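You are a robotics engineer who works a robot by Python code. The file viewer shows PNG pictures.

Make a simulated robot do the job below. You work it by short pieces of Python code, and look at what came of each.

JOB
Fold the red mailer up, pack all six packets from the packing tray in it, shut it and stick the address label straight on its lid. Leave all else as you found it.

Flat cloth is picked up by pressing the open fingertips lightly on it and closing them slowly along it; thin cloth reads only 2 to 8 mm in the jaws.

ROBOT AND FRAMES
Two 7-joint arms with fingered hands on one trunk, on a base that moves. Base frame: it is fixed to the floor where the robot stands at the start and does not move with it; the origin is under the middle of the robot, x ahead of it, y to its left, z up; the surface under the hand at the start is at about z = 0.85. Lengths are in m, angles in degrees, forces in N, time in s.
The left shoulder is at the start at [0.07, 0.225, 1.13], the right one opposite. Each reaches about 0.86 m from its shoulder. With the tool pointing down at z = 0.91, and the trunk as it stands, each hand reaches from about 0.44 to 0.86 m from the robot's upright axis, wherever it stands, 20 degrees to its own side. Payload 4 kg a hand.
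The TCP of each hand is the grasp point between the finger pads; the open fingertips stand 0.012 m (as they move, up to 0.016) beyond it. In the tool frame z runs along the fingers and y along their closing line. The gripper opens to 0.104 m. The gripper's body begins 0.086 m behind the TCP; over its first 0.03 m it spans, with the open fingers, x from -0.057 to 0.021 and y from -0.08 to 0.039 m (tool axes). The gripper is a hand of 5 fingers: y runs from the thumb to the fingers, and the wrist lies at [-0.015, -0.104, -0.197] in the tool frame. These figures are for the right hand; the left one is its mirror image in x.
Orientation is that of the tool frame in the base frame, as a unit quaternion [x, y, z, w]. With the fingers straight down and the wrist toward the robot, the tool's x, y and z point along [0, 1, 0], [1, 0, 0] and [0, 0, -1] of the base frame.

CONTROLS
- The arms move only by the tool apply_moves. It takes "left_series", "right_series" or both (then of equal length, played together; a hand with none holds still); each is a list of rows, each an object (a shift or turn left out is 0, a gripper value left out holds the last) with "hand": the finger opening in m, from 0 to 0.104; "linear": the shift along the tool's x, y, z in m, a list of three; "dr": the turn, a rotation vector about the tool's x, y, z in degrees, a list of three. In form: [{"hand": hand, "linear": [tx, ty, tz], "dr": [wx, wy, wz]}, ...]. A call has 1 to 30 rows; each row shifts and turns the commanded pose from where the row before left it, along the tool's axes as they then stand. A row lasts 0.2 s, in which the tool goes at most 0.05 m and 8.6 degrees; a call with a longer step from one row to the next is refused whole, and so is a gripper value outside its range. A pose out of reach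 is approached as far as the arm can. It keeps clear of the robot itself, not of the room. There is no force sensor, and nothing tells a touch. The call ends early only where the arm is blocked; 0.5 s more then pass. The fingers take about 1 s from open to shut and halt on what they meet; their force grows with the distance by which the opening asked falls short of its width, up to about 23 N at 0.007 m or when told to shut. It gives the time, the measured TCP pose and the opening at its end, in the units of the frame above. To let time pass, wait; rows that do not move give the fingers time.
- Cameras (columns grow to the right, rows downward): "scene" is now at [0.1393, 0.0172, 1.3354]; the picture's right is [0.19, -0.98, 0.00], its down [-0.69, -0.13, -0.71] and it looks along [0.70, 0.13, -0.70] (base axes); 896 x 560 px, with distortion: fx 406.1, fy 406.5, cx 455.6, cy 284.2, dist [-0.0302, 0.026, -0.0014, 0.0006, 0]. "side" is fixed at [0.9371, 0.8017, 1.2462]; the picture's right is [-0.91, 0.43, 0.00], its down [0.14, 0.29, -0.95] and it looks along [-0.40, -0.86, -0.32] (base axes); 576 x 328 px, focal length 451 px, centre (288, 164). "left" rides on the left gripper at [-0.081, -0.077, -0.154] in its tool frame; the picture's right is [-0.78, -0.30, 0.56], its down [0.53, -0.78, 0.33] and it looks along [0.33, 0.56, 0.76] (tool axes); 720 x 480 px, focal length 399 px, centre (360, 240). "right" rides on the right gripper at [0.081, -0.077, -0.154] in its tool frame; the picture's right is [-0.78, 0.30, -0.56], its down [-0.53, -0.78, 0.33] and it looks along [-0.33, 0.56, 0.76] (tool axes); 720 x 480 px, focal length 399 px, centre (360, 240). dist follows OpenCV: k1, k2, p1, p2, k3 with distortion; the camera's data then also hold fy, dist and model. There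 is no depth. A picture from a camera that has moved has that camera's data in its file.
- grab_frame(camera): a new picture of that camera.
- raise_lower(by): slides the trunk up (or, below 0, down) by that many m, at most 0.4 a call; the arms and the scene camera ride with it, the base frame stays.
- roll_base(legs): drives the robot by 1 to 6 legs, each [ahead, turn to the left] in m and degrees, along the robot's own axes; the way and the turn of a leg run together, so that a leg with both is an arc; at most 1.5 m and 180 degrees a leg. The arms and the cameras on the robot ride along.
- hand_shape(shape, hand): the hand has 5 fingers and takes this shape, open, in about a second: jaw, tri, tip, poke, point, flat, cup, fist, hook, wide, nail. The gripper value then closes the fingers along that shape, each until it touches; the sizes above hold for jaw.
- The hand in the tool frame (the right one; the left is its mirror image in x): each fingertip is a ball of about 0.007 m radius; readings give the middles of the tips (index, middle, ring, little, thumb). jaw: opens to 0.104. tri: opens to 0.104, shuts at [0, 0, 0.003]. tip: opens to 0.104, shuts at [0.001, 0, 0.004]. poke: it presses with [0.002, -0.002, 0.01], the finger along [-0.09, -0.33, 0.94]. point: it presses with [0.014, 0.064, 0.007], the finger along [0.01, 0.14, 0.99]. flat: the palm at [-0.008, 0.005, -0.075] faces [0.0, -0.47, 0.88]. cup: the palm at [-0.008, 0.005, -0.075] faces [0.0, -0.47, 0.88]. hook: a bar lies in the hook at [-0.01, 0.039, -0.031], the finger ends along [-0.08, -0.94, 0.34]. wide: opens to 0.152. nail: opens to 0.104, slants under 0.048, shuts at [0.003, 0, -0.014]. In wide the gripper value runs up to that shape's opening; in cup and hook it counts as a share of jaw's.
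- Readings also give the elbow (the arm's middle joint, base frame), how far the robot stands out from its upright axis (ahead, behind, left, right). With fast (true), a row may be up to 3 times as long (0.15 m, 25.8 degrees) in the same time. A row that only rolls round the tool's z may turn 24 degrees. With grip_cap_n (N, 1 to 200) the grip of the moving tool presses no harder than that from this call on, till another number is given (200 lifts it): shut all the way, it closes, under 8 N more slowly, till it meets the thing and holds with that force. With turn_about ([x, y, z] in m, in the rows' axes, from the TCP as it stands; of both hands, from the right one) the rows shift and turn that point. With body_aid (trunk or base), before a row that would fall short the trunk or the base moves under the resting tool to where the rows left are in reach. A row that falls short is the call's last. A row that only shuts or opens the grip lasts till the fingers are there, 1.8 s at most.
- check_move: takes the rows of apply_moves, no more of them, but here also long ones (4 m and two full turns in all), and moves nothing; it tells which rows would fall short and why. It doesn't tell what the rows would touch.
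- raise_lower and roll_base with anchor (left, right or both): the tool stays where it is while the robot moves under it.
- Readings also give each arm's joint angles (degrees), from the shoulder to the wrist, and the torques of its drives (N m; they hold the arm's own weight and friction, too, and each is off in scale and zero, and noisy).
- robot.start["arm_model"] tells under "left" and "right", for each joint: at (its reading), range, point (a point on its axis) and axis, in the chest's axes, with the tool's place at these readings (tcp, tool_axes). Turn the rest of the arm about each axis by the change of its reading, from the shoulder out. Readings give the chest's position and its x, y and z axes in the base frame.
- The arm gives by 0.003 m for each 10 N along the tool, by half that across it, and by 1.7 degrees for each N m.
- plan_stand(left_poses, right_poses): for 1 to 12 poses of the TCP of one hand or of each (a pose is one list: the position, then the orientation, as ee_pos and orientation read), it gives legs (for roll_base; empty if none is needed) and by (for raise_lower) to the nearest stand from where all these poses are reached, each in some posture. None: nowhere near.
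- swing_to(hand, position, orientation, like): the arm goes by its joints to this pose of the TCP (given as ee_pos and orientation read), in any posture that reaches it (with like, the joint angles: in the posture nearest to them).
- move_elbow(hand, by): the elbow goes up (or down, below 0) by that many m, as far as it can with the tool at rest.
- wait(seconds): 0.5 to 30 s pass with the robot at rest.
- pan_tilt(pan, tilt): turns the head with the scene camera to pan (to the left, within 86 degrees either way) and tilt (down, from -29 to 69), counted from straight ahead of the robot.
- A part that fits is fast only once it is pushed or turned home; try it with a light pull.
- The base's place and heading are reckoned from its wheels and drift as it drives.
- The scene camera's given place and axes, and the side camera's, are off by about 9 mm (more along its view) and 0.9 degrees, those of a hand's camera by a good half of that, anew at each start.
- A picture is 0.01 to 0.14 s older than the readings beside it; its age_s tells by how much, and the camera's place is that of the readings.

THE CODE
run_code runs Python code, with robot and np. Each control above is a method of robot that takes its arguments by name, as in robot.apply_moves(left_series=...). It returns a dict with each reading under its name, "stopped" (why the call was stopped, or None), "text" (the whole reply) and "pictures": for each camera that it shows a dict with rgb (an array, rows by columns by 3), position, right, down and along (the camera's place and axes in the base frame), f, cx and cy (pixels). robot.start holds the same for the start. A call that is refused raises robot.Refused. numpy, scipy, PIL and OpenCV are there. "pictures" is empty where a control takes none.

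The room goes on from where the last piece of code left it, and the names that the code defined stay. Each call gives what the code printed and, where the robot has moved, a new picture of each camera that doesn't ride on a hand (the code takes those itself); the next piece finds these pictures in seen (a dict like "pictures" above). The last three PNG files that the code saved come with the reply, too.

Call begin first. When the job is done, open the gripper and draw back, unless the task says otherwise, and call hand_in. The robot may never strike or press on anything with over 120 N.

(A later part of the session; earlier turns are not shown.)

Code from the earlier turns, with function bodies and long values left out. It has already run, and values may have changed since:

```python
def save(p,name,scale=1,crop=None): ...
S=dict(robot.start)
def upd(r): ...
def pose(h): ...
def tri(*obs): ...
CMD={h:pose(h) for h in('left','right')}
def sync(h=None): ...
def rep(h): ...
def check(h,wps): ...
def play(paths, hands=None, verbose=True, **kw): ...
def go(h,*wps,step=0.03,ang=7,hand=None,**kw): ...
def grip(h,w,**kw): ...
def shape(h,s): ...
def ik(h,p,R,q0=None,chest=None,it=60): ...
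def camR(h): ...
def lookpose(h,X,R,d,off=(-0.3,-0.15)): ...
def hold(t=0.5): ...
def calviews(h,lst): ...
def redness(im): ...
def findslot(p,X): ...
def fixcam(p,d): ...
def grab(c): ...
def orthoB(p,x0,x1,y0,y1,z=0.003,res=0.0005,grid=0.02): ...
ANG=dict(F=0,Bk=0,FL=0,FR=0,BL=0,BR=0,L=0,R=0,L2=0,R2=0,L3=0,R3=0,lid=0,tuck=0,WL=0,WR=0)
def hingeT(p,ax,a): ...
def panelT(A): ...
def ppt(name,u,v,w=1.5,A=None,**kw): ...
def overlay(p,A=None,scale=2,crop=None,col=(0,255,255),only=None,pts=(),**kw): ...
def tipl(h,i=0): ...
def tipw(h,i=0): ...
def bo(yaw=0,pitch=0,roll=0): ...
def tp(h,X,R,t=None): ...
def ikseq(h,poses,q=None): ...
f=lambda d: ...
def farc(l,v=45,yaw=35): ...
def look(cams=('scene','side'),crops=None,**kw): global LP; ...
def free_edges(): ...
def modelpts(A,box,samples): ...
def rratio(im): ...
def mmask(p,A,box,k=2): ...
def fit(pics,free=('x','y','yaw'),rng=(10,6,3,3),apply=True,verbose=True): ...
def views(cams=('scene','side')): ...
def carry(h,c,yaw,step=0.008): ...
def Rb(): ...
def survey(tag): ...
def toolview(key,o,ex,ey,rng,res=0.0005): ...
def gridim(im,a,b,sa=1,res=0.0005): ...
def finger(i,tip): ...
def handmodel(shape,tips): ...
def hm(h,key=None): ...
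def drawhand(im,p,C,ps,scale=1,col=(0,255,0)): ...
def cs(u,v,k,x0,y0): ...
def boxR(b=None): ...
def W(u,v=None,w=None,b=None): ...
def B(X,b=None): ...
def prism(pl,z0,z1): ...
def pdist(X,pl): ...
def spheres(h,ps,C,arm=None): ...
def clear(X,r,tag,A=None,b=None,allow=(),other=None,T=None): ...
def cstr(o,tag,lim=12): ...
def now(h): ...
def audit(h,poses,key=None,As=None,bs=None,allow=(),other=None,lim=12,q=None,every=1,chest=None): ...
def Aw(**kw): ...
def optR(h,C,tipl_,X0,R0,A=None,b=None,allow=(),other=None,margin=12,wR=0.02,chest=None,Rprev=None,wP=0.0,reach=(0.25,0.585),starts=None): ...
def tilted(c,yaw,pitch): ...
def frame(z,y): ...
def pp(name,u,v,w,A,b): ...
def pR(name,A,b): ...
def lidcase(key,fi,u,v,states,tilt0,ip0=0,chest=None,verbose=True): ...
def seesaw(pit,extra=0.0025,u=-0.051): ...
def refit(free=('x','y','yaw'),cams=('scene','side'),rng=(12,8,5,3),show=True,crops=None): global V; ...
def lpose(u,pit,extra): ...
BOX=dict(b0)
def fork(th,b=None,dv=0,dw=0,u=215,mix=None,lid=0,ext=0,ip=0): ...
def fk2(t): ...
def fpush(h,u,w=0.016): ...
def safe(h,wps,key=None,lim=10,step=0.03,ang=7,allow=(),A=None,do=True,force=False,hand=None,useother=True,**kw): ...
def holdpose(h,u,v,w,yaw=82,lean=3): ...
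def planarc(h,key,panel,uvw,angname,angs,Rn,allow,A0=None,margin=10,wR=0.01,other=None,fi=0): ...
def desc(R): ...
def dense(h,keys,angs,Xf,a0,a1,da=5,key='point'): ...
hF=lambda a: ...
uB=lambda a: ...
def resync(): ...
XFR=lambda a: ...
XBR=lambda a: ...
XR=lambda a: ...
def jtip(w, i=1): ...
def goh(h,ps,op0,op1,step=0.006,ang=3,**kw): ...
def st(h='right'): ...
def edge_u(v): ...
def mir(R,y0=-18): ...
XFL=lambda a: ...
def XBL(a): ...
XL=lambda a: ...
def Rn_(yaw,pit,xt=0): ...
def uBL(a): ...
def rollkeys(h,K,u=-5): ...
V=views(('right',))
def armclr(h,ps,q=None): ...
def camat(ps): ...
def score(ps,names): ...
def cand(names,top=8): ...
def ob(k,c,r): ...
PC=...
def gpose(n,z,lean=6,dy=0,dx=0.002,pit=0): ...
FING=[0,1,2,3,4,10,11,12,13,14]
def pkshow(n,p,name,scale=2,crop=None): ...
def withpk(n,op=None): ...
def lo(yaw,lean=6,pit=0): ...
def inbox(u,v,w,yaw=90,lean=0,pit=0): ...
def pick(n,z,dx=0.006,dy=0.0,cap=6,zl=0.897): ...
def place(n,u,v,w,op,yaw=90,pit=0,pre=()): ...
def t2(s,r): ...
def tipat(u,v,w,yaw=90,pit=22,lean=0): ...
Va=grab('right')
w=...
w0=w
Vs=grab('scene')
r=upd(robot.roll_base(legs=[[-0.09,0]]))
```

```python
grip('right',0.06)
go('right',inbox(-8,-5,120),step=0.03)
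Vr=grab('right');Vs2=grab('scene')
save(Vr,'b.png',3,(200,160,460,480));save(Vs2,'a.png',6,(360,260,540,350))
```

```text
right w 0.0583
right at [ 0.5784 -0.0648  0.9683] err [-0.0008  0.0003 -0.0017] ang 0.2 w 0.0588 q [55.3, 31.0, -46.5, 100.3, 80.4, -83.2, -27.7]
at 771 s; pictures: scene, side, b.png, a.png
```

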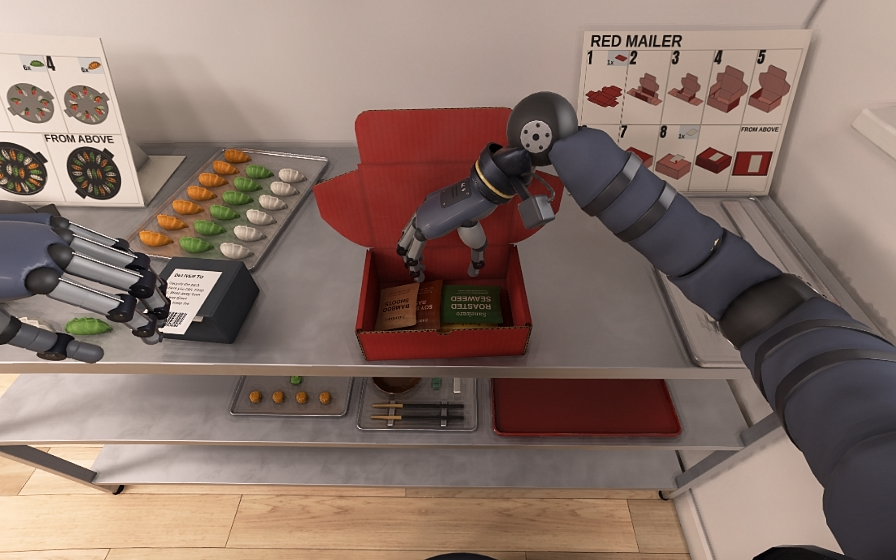

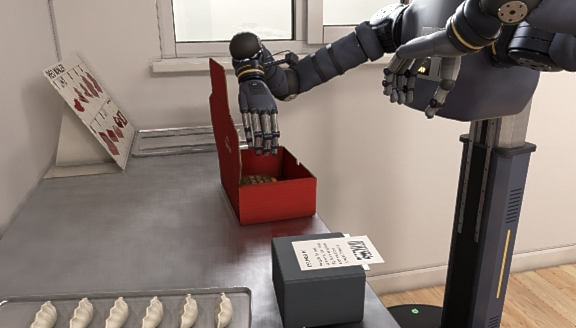

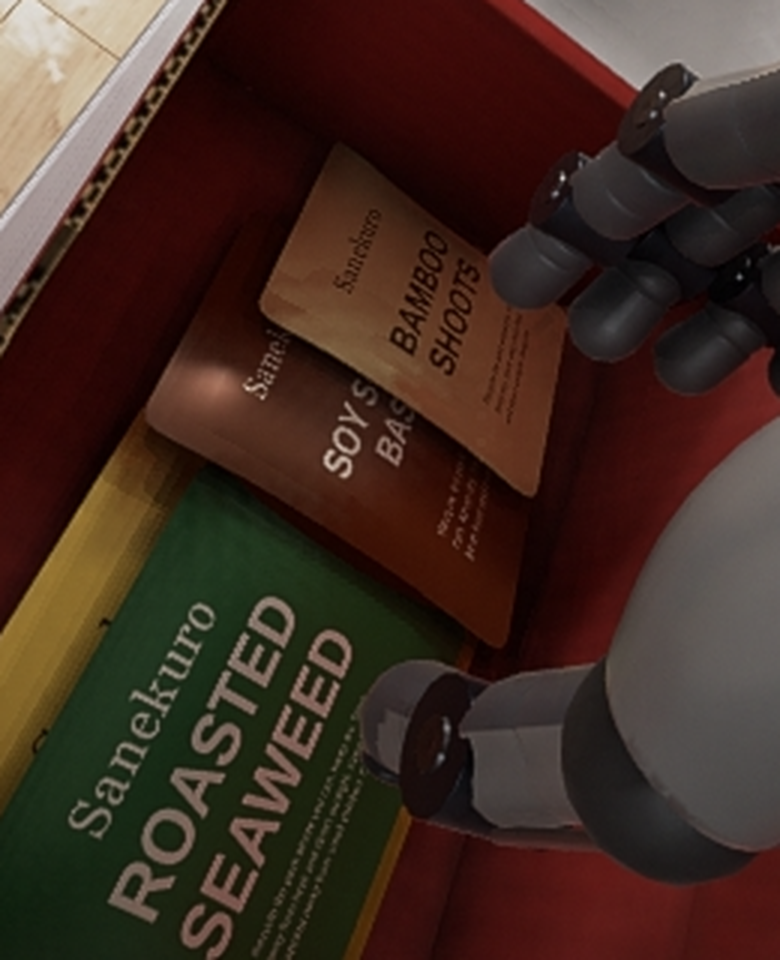

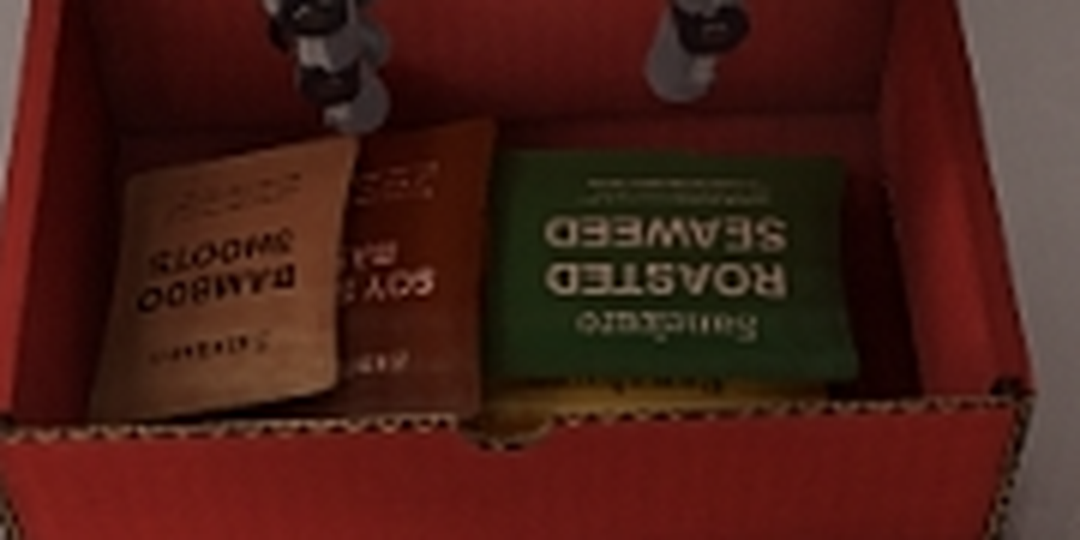

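```python
def t3(s,r): 
    X,e=tri((Vs,320+s[0]/3-0.33,250+s[1]/3-0.33),(Vr,200+r[0]/3-0.33,160+r[1]/3-0.33));return (B(X)*1000).round(1),e
print('tan NL',t3((176,398),(340,141)));print('tan FL',t3((195,248),(568,309)));print('tan FR',t3((325,229),(535,498)));print('tan NR',t3((314,382),(256,306)))
print('brn NR',t3((395,401),(143,420)));print('brn FR',t3((399,220),(502,650)))
```

```text
tan NL (array([-28.2, 108.2,   6.8]), [0.0001, 0.0001])
tan FL (array([ 55. , 104.9,   8.1]), [0.0002, 0.0002])
tan FR (array([50.1, 36.8, 29.3]), [0.0002, 0.0002])
tan NR (array([-33.5,  41.6,  28.2]), [0.0, 0.0])
brn NR (array([-44.4,   5.2,  28.9]), [0.0005, 0.0005])
brn FR (array([53.7, -0.4, 29.7]), [0.0, 0.0])
at 771 s; pictures: none, as the robot has not moved
```

```python
grip('right',0.072);sync('right')
back=[inbox(-14,-55,130,80,1),(np.array([0.545,-0.27,0.985]),lo(35,4,2)),(np.array([0.55,-0.39,0.96]),lo(-20,6,3)),(np.array([0.535,-0.47,0.92]),lo(-75,5,3))]
safe('right',back+[gpose('wht',0.893,dx=0.007,lean=3)],('jaw',0.072),lim=10,step=0.035,ang=8,allow=[('tray',FING)])
print(S['right_elbow'])
pkshow('wht',grab('right'),'a.png',1.6)
```

```text
right w 0.0734
right clear: sill/arm:19@0.65 
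right at [ 0.5212 -0.5043  0.8928] err [-0.0027 -0.0001 -0.0002] ang 0.1 w 0.0735 q [23.8, 60.7, -23.3, 104.1, 29.6, -115.3, 114.1]
[0.2259, -0.5065, 1.0464]
at 777 s; pictures: scene, side, a.png
```

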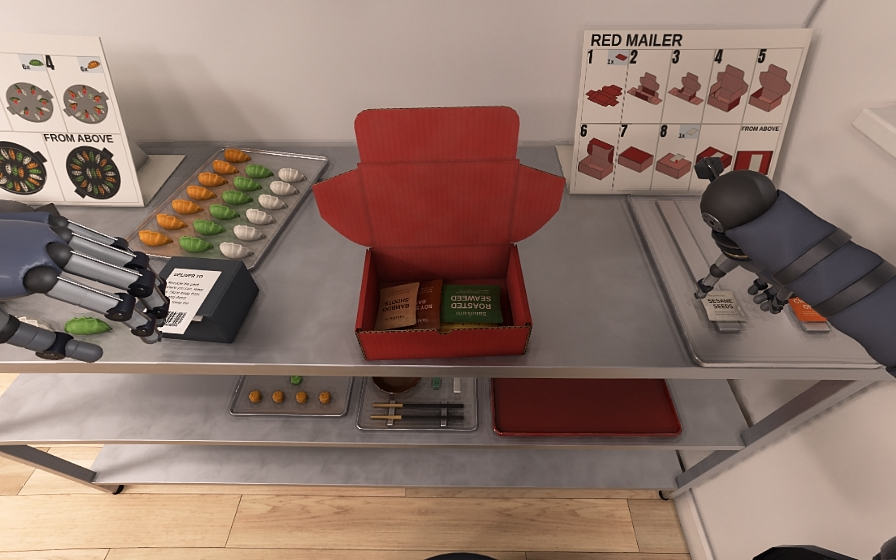

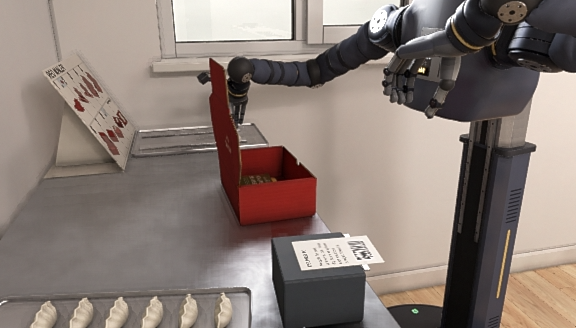

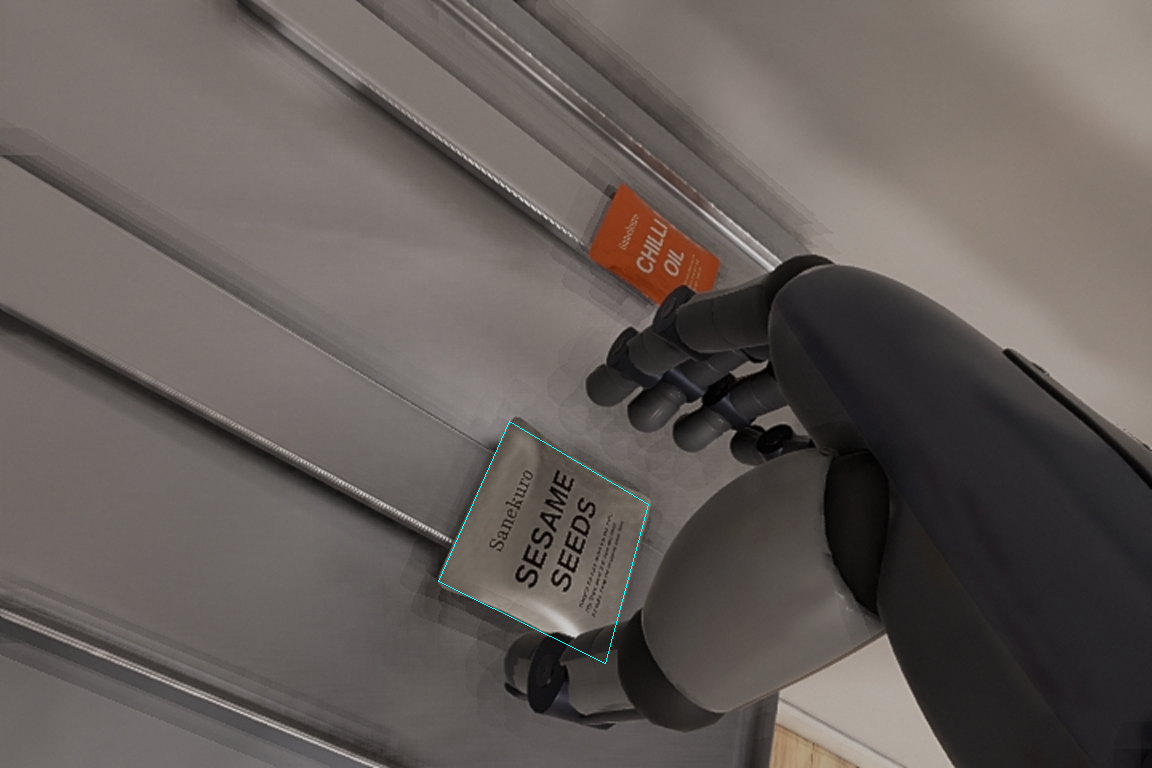

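```python
def pick2(n,dx=0.006,dy=0.0,cap=5,lean=4,zl=0.893):
    G=lambda z:gpose(n,z,dy=dy,dx=dx,lean=lean)
    sync('right')
    go('right',G(0.875),step=0.008,verbose=False);sync('right')
    for z in (0.868,0.866,0.864,0.862):
        play({'right':[G(z)]*2},verbose=False);zz=pose('right')[0][2];print(z,round(zz,4),[tipw('right',i)[2].round(4) for i in (0,1,2,4)])
        if zz-z>0.0022: break
    z=zz+0.0003
    play({'right':[G(z)]*2},verbose=False)
    grip('right',0.0,grip_cap_n=cap);hold(0.8);rep('right')
    print([tipw('right',i).round(4) for i in (0,1,2,4)])
    pkshow(n,grab('right'),'a.png',1.3)
    go('right',G(z+0.01),step=0.003,verbose=False);go('right',gpose(n,zl,dy=dy,dx=dx,lean=6,pit=3),step=0.007)
    save(grab('right'),'b.png',1.3)
pick2('wht',dx=0.005)
```

```text
0.868 0.8668 [np.float64(0.8624), np.float64(0.8619), np.float64(0.8648), np.float64(0.8638)]
0.866 0.8672 [np.float64(0.863), np.float64(0.8625), np.float64(0.8654), np.float64(0.864)]
0.864 0.8671 [np.float64(0.8631), np.float64(0.8625), np.float64(0.8654), np.float64(0.8637)]
right w 0.0543
right at [ 0.5226 -0.5023  0.8661] err [ 0.0007  0.0016 -0.0013] ang 0.1 w 0.0522 q [20.4, 59.1, -24.0, 102.9, 26.8, -111.1, 116.3]
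[array([ 0.5234, -0.5349,  0.8629]), array([ 0.5073, -0.533 ,  0.8616]), array([ 0.4896, -0.5286,  0.8641]), array([ 0.5287, -0.4666,  0.8629])]
right at [ 0.524  -0.5034  0.8928] err [ 0.0021  0.0005 -0.0002] ang 0.4 w 0.0522 q [21.7, 59.9, -24.3, 106.3, 24.6, -114.7, 117.3]
at 784 s; pictures: scene, side, a.png, b.png
```

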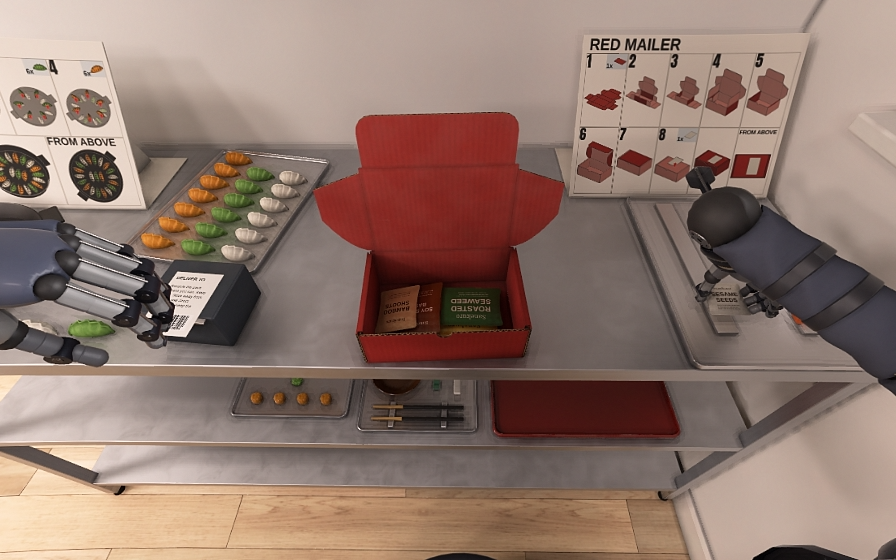

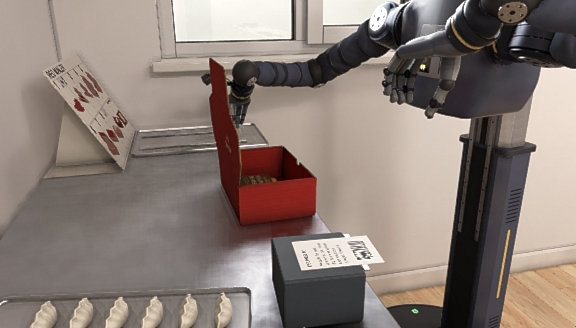

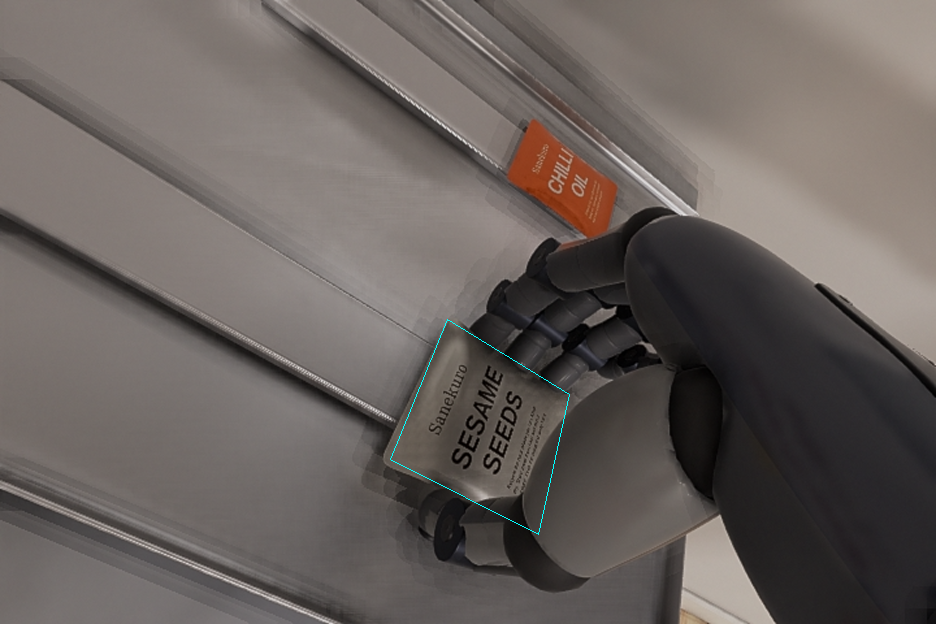

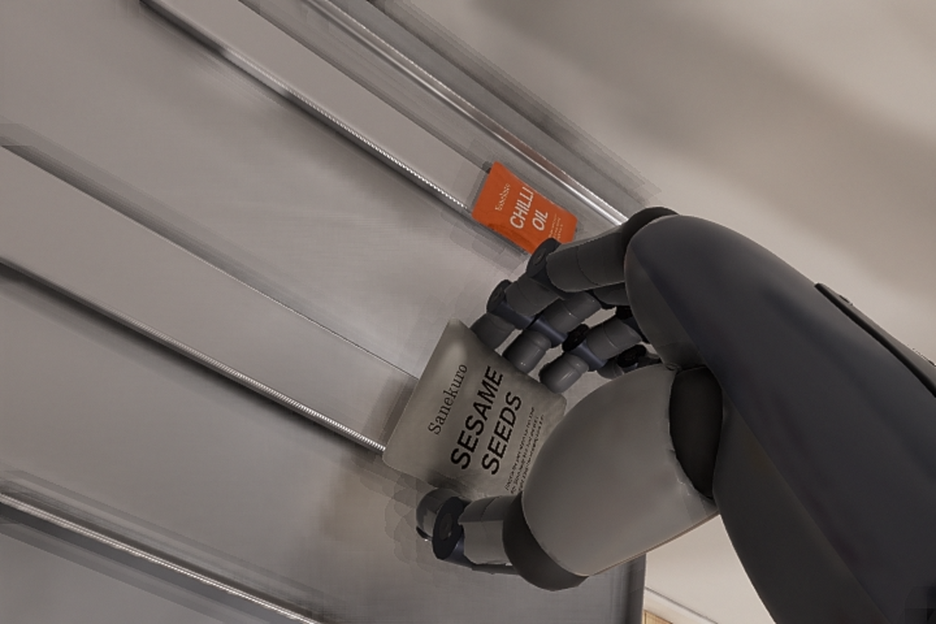

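```python
def place(n,u,v,w,op,yaw=90,pit=0,pre=(),lean=2):
    key=withpk(n,PC[n]['w'])
    IB=lambda w_:inbox(u,v,w_,yaw,lean,pit)
    way=list(pre)+[(np.array([0.555,-0.46,0.92]),lo(-72,6,4)),(np.array([0.56,-0.38,0.96]),lo(-20,6,3)),(np.array([0.545,-0.27,0.98]),lo(35,4,2)),inbox(-14,-55,125,80,1),IB(110)]
    if safe('right',way,key,lim=8,step=0.025,ang=6,allow=[('tray',FING+[25])]) is False: return
    print(S['right_gripper_width']);save(grab('right'),'c.png',1.0)
    if S['right_gripper_width']<PC[n]['w']-0.015: print('lost?');return
    audit('right',[IB(70),IB(w)],('jaw',min(op,0.104)),lim=15)
    go('right',IB(w+10),step=0.012,verbose=False);sync('right')
    for w_ in (w+4,w+2,w,w-2):
        play({'right':[IB(w_)]*2},verbose=False);st()
        if (pose('right')[0]-CMD['right'][0])[2]>0.0016: break
    play({'right':[IB(w_+2.5)]*2},verbose=False)
    grip('right',op);hold(0.5)
    go('right',IB(w+30),step=0.01,verbose=False);go('right',inbox(-8,v*0.6,120),step=0.02)
    save(grab('scene'),'a.png',4,(340,230,560,380));save(grab('right'),'b.png',1.3)
place('wht',2,-40,43,0.068)
```

```text
right clear:  
right at [ 0.5845 -0.0999  0.9584] err [ 0.0001  0.0012 -0.0016] ang 0.3 w 0.052 q [53.6, 34.7, -45.6, 97.4, 84.0, -83.0, -33.1]
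0.052
0 [ 0.584 -0.101  0.92 ]  [ 50  35 -47  96  82 -79 -36] 
1 [ 0.584 -0.101  0.893]  [ 47  35 -48  95  81 -77 -39] 
TCP [  1.6 -41.3  49.2] err [-0.4 -1.3  2.2] w 0.0523 [[-4.5, -9.3, 45.7], [12.1, -10.1, 45.8], [-0.1, -77.1, 46.4]]
right w 0.0671
right at [ 0.5769 -0.0851  0.9719] err [ 0.0002 -0.0012  0.0019] ang 0.2 w 0.0672 q [53.9, 33.9, -45.5, 101.2, 82.0, -82.8, -29.5]
at 799 s; pictures: scene, side, c.png, a.png, b.png
```

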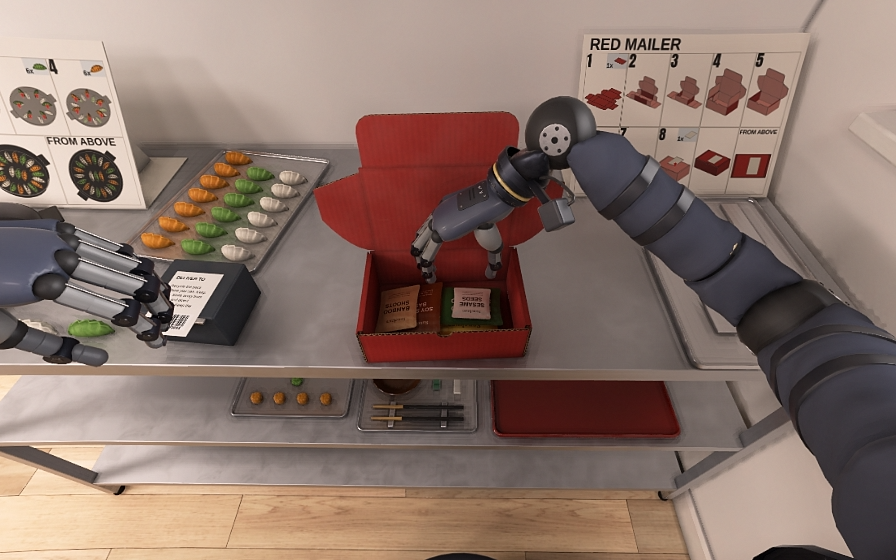

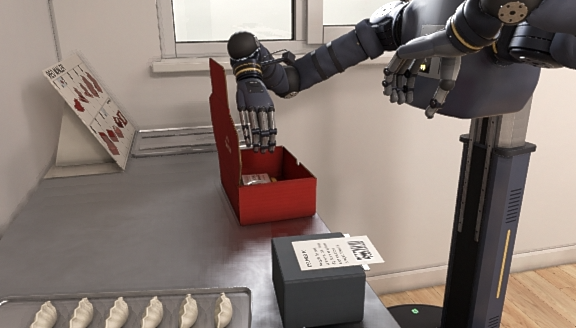

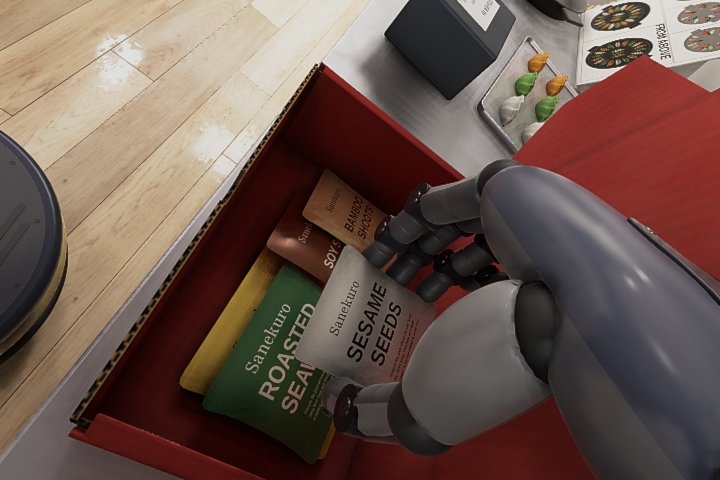

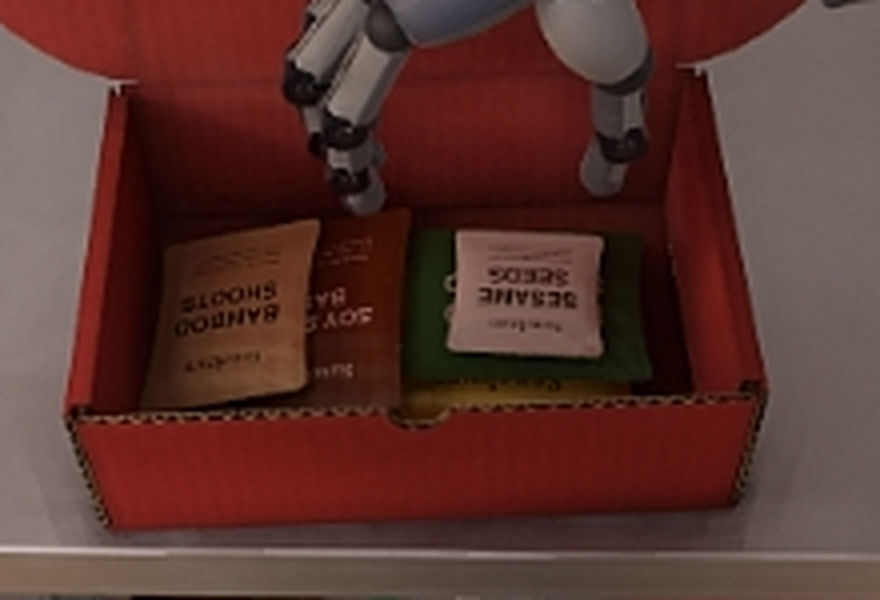

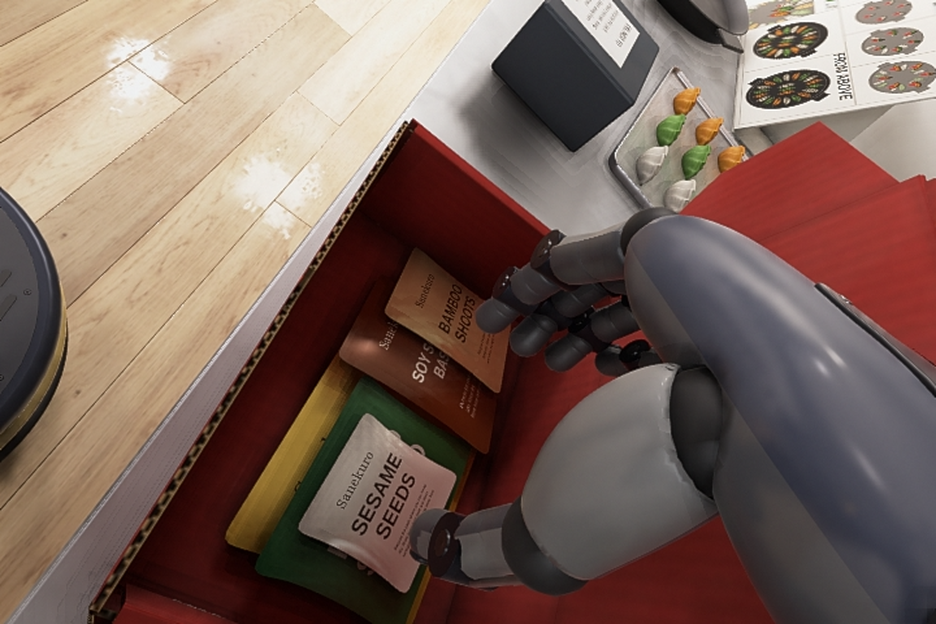

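```python
grip('right',0.062);sync('right')
back=[inbox(-14,-55,130,80,1),(np.array([0.545,-0.27,0.985]),lo(35,4,2)),(np.array([0.56,-0.39,0.96]),lo(-20,6,3)),(np.array([0.54,-0.51,0.915]),lo(-75,5,4))]
safe('right',back+[gpose('org',0.90,dx=0.012,dy=0.04,lean=5,pit=3),gpose('org',0.892,dx=0.007,lean=5)],('jaw',0.062),lim=10,step=0.035,ang=8,allow=[('tray',FING)])
print(S['right_elbow'])
pkshow('org',grab('right'),'a.png',1.6)
```

```text
right w 0.0613
right clear:  
right at [ 0.5021 -0.6349  0.8915] err [ 0.0032  0.0017 -0.0005] ang 0.1 w 0.0616 q [13.3, 77.7, -20.8, 92.5, 40.8, -90.5, 110.0]
[0.1788, -0.5454, 1.129]
at 805 s; pictures: scene, side, a.png
```

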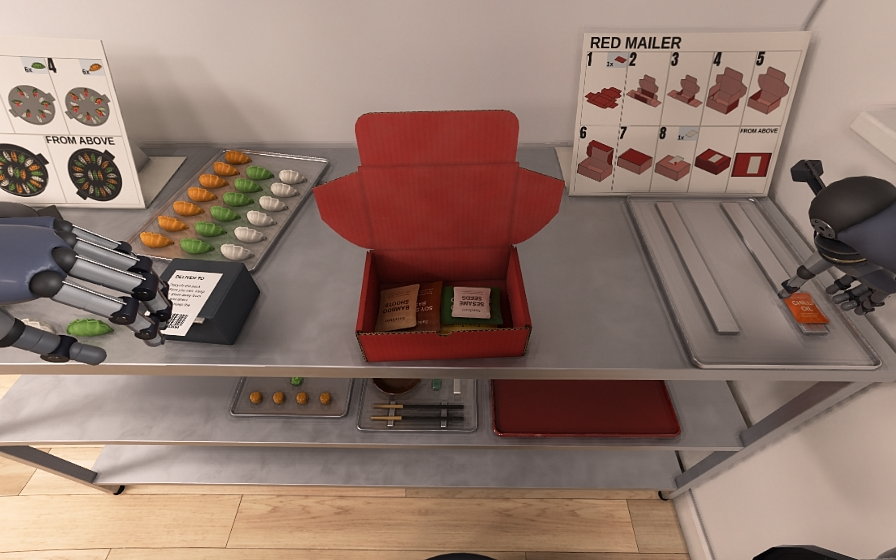

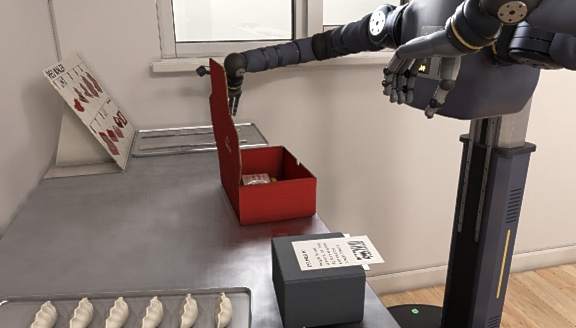

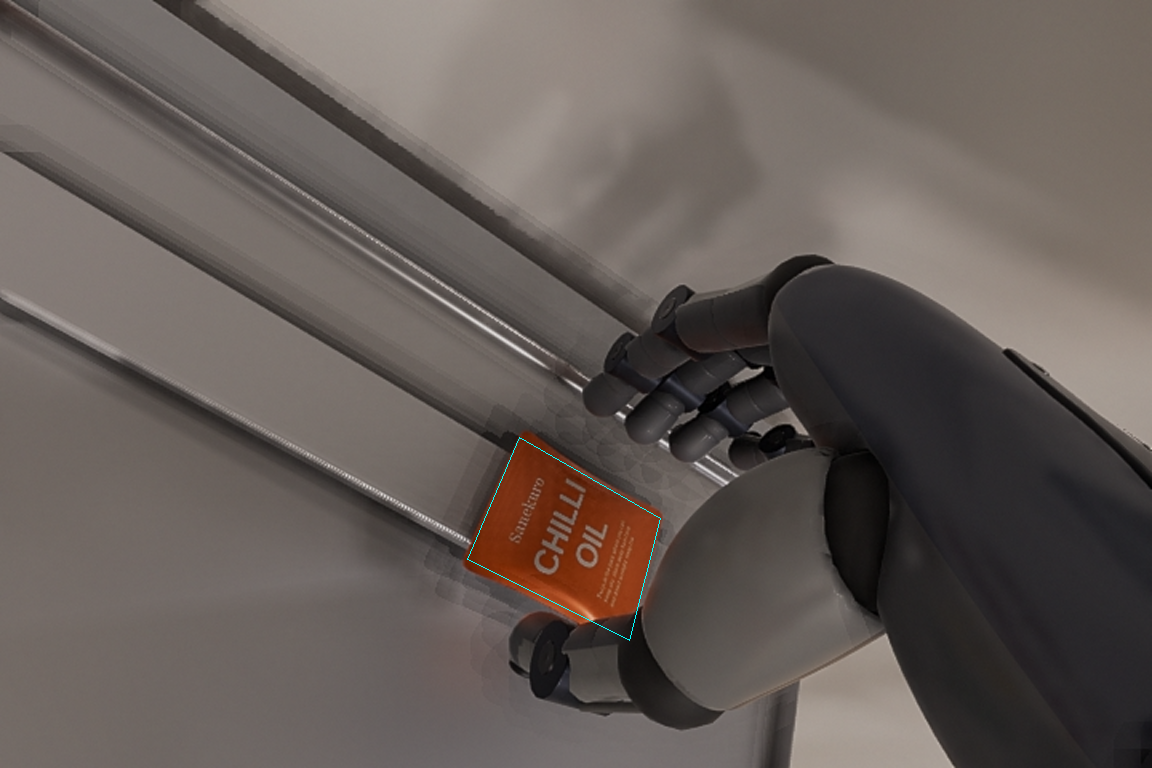

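```python
PC['org']['c']=(PC['org']['c'][0]+0.001,PC['org']['c'][1]-0.001)
pick2('org',dx=0.005)
```

```text
0.868 0.8693 [np.float64(0.8654), np.float64(0.8654), np.float64(0.8676), np.float64(0.8663)]
0.866 0.8672 [np.float64(0.8634), np.float64(0.8634), np.float64(0.8656), np.float64(0.8641)]
0.864 0.8668 [np.float64(0.863), np.float64(0.863), np.float64(0.8652), np.float64(0.8637)]
right w 0.0421
right at [ 0.4966 -0.638   0.8692] err [-0.0013 -0.0007  0.0021] ang 0.4 w 0.0414 q [12.1, 76.1, -21.7, 90.6, 40.0, -88.9, 109.6]
[array([ 0.4989, -0.6661,  0.8652]), array([ 0.4812, -0.6634,  0.8639]), array([ 0.4668, -0.66  ,  0.8681]), array([ 0.5019, -0.6072,  0.8667])]
right at [ 0.4972 -0.6372  0.8936] err [-0.0007  0.0001  0.0006] ang 0.7 w 0.0413 q [11.7, 78.6, -20.9, 94.5, 39.0, -90.9, 112.1]
at 813 s; pictures: scene, side, a.png, b.png
```

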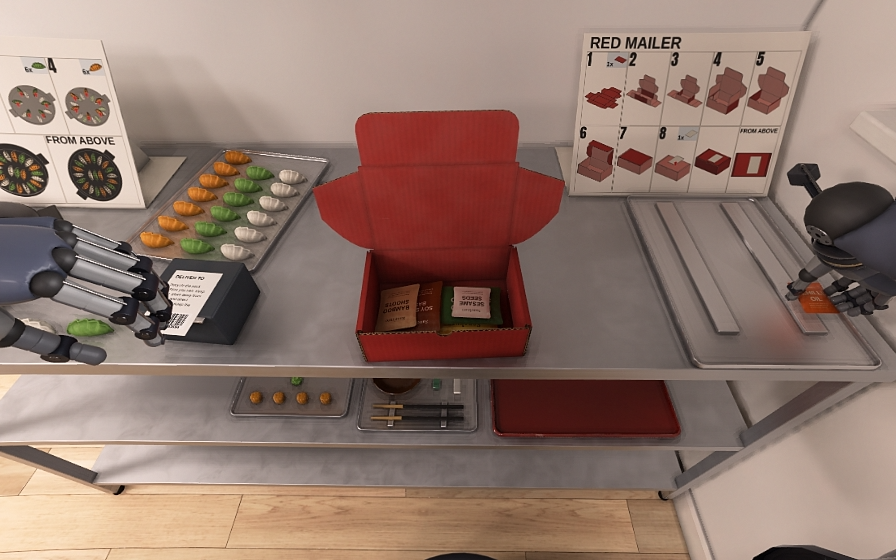

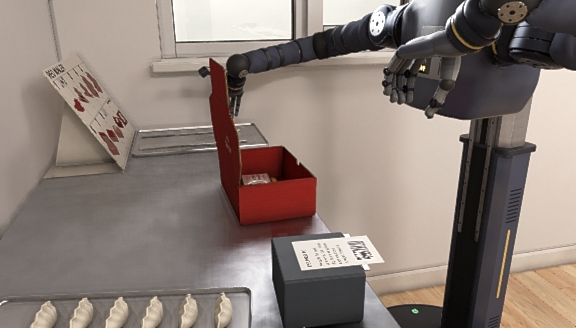

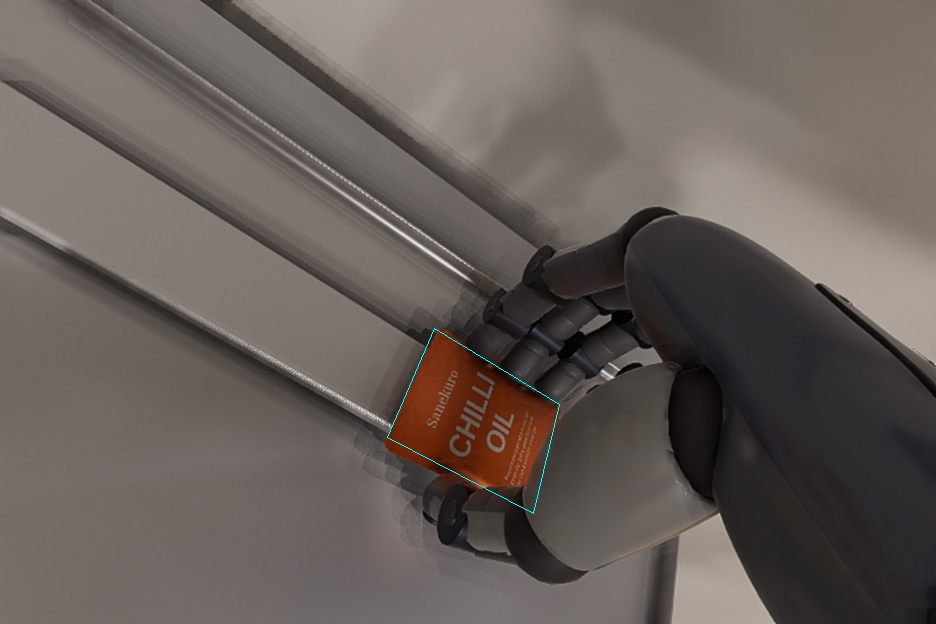

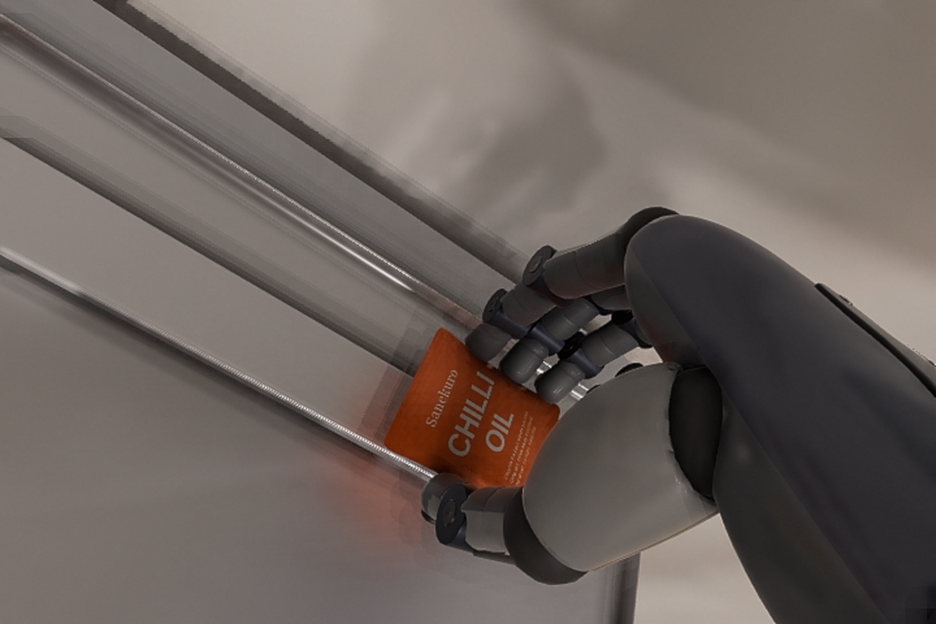

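```python
place('org',2,3,48,0.056,pit=-7,pre=[gpose('org',0.90,dy=0.07,dx=0.02,pit=3)])
```

```text
right clear:  
right at [ 0.5857 -0.0596  0.9616] err [-0.0045 -0.0011  0.0016] ang 0.4 w 0.0423 q [59.7, 27.1, -51.6, 94.2, 79.1, -87.2, -26.3]
0.0423
0 [ 0.59  -0.059  0.92 ]  [ 56  27 -53  92  76 -83 -30] 
1 [ 0.59  -0.059  0.898]  [ 54  27 -54  91  75 -81 -31] 
TCP [-0.   2.2 49.9] err [-2.  -0.8 -2.1] w 0.0427 [[-6.2, 29.5, 44.5], [10.4, 28.6, 42.8], [-1.4, -28.6, 50.1]]
TCP [ 0.8  5.5 48.2] err [-1.2  2.5 -1.8] w 0.0427 [[-5.4, 32.7, 42.8], [11.3, 31.8, 41.1], [-0.7, -25.3, 48.4]]
TCP [ 1.3  3.2 47.7] err [-0.7  0.2 -0.3] w 0.0427 [[-4.9, 30.4, 42.2], [11.7, 29.6, 40.5], [-0.1, -27.6, 48.0]]
TCP [-0.4  2.8 44.9] err [-2.4 -0.2 -1.1] w 0.0427 [[-6.6, 30.0, 39.5], [10.1, 29.2, 37.8], [-1.8, -28.0, 45.1]]
right w 0.0547
right at [ 0.5786 -0.0575  0.9702] err [-0.0015  0.0009  0.0002] ang 0.2 w 0.0552 q [55.9, 30.8, -48.6, 99.9, 80.3, -81.5, -27.4]
at 831 s; pictures: scene, side, c.png, a.png, b.png
```

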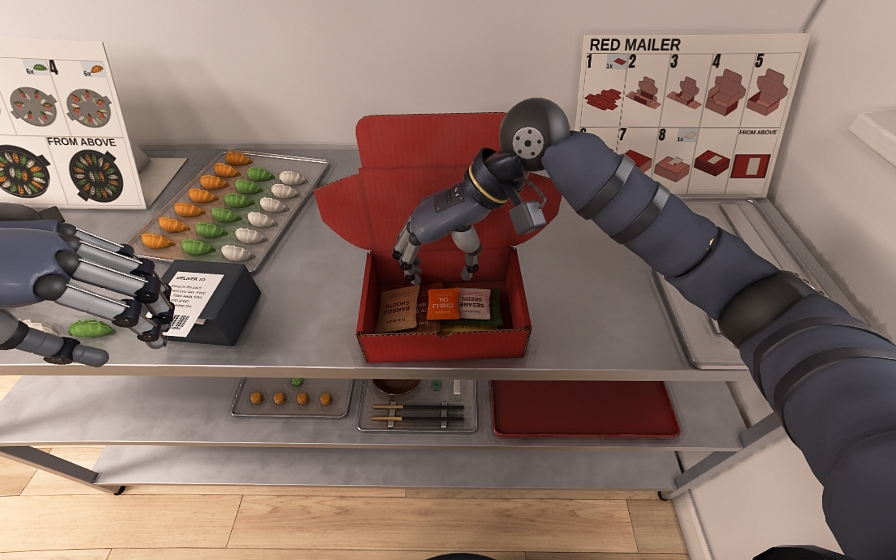

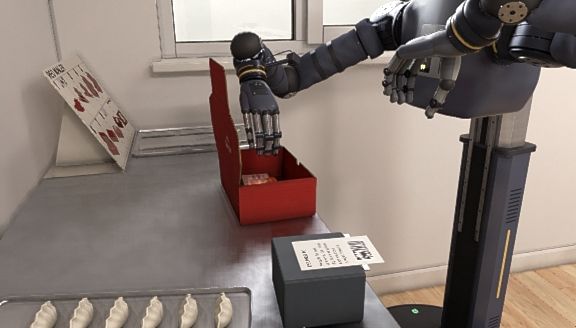

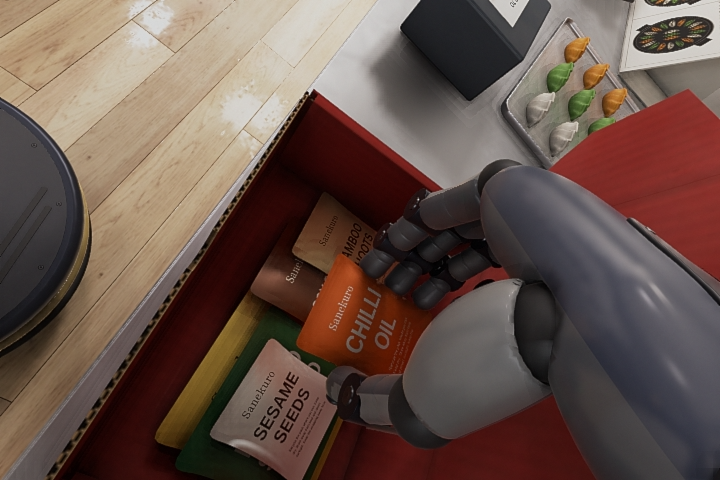

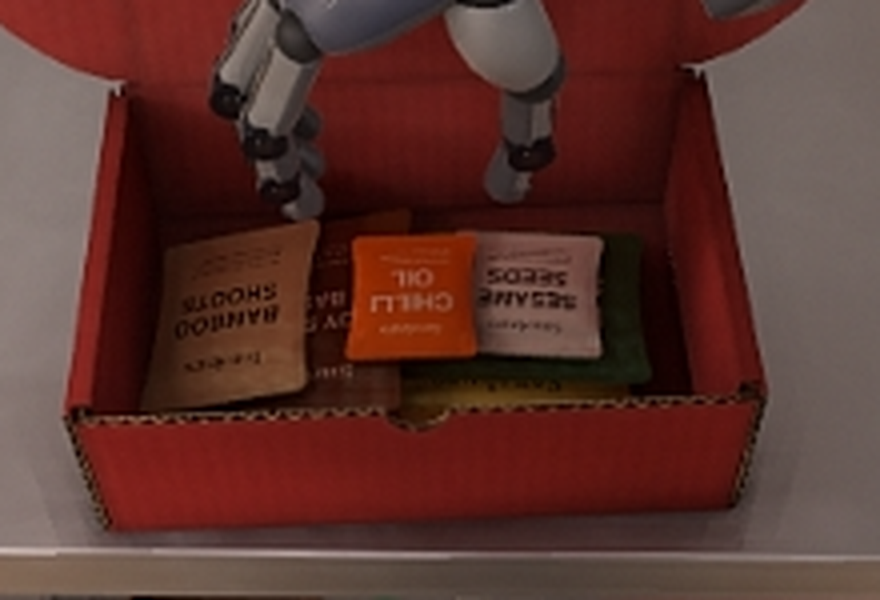

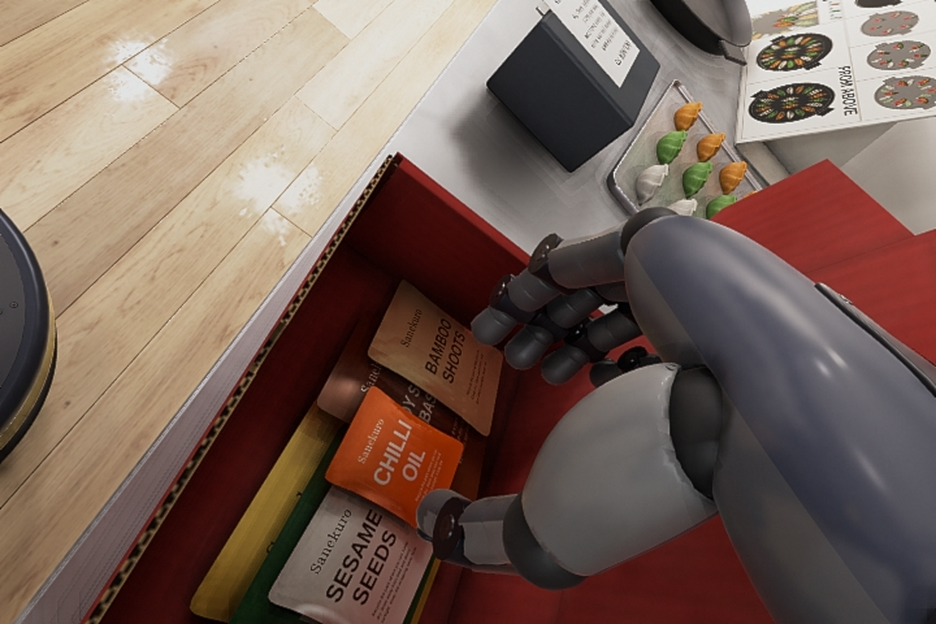

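```python
safe('right',[inbox(-50,-30,150,70,0,5),(W(-0.10,-0.05,0.25),bo(25,20))],('jaw',0.056),lim=10)
refit(('x','y','yaw','Bk'),cams=('scene','side','left','right'),rng=(8,5,3),show=False)
print(ANG['Bk'])
def tpose(a,r=52,v=-5,back=0,pit=None):
    R=bo(0,np.interp(a,[0,50,106],[14,50,78]) if pit is None else pit)
    return (pp('tuck',303+r,v,1.5,Aw(tuck=a),BOX)-R@np.array([0,0,0.003+back/1000]),R)
audit('right',[tpose(0,back=45),tpose(0)],('jaw',0.04),lim=25,other=now('left')[:2])
aa=[0,20,40,60,80,106]
audit('right',[tpose(a) for a in aa],('jaw',0.005),As=[Aw(tuck=a) for a in aa],allow=[('tuck',[0,1,2,4])],lim=25,other=now('left')[:2])
up=(W(-0.02,-0.02,0.335),bo(8,16))
print(check('right',[up,tpose(0,back=45)]+[tpose(a) for a in aa])[:300])
```

```text
right clear:  right hand would fall short: row 2 (row 2: joint 4 at its end (1 is at the shoulder); short by 0.036 m and 15.0 degrees; the last pose is in reach with the trunk moved by -0.1 m; with body_aid the robot looks for a place from which the rows are in reach)
right fingertips at the last pose, as now bent (base frame): [[0.513, -0.081, 1.107], [0.518, -
  NOT MOVED
fit n [194, 240, 139, 60] med 0.57 c [ 0.5873 -0.0612  0.85  ] yaw -8.07 {'Bk': np.float64(87.3)}
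87.32820486767085
0 [ 0.664 -0.077  1.176]  [  80   18  -51  104   31 -112   59] tuck/idx:24
1 [ 0.674 -0.079  1.133]  [  75   20  -53  105   28 -108   61] tuck/mid:15
0 [ 0.674 -0.079  1.133]  [  73   19  -51  105   26 -109   59] tuck/idxP:-3
1 [ 0.656 -0.076  1.13 ]  [  70   23  -58  117   12 -106   65] tuck/idxP:-1
2 [ 0.64  -0.074  1.121]  [  67   26  -68  125   -6 -104   71] tuck/idxP:0
3 [ 0.627 -0.072  1.108]  [  63   28  -78  128  -25 -103   76] tuck/thbP:2
4 [ 0.62  -0.071  1.09 ]  [  61   29  -86  126  -41 -101   81] tuck/thbP:-1
5 [ 0.62  -0.071  1.066]  [  57   29  -94  117  -59 -100   90] tuck/thbP:-5
every row is in reach
right fingertips at the last pose, as now bent (base frame): [[0.632, -0.066, 1.099], [0.629, -0.083, 1.099], [0.623, -0.099, 1.099], [0.61, -0.112, 1.104], [0.615, -0.07, 1.029]]
at 831 s; pictures: scene, side
```

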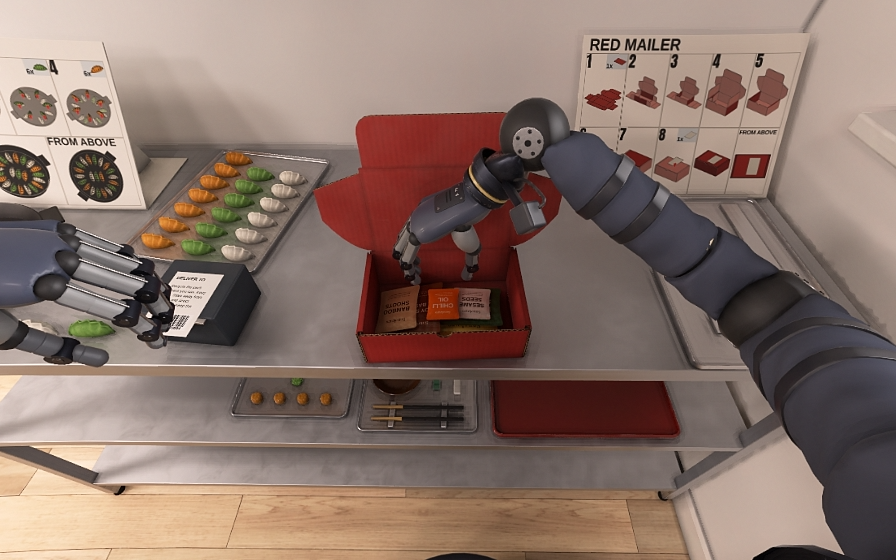

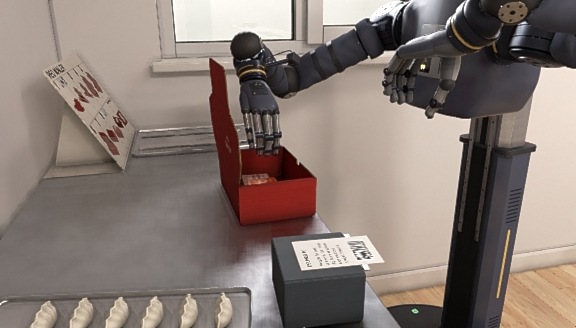

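```python
grip('right',0.04,grip_cap_n=200);sync('right')
safe('right',[inbox(-15,-10,200,80,0,5),(W(-0.005,-0.015,0.30),bo(50,12)),(W(0.03,-0.01,0.335),bo(15,14)),tpose(0,back=48)],('jaw',0.04),lim=10)
sync('right')
go('right',tpose(0),step=0.012)
print(S['right_elbow'])
V=views(('scene','side','right'))
save(V[1],'a.png',5,(150,0,310,130));save(V[2],'b.png',1.3)
```

```text
right w 0.0375
right clear:  
right at [ 0.6634 -0.0761  1.1785] err [ 0.0004  0.0008 -0.0007] ang 0.5 w 0.039 q [87.0, 23.1, -59.9, 103.8, 40.4, -107.1, 66.8]
right at [ 0.6753 -0.0808  1.1327] err [ 0.0008 -0.0022  0.0001] ang 0.5 w 0.039 q [83.1, 24.8, -63.6, 104.7, 36.6, -102.7, 68.4]
[0.4474, -0.346, 1.1716]
at 837 s; pictures: scene, side, a.png, b.png
```

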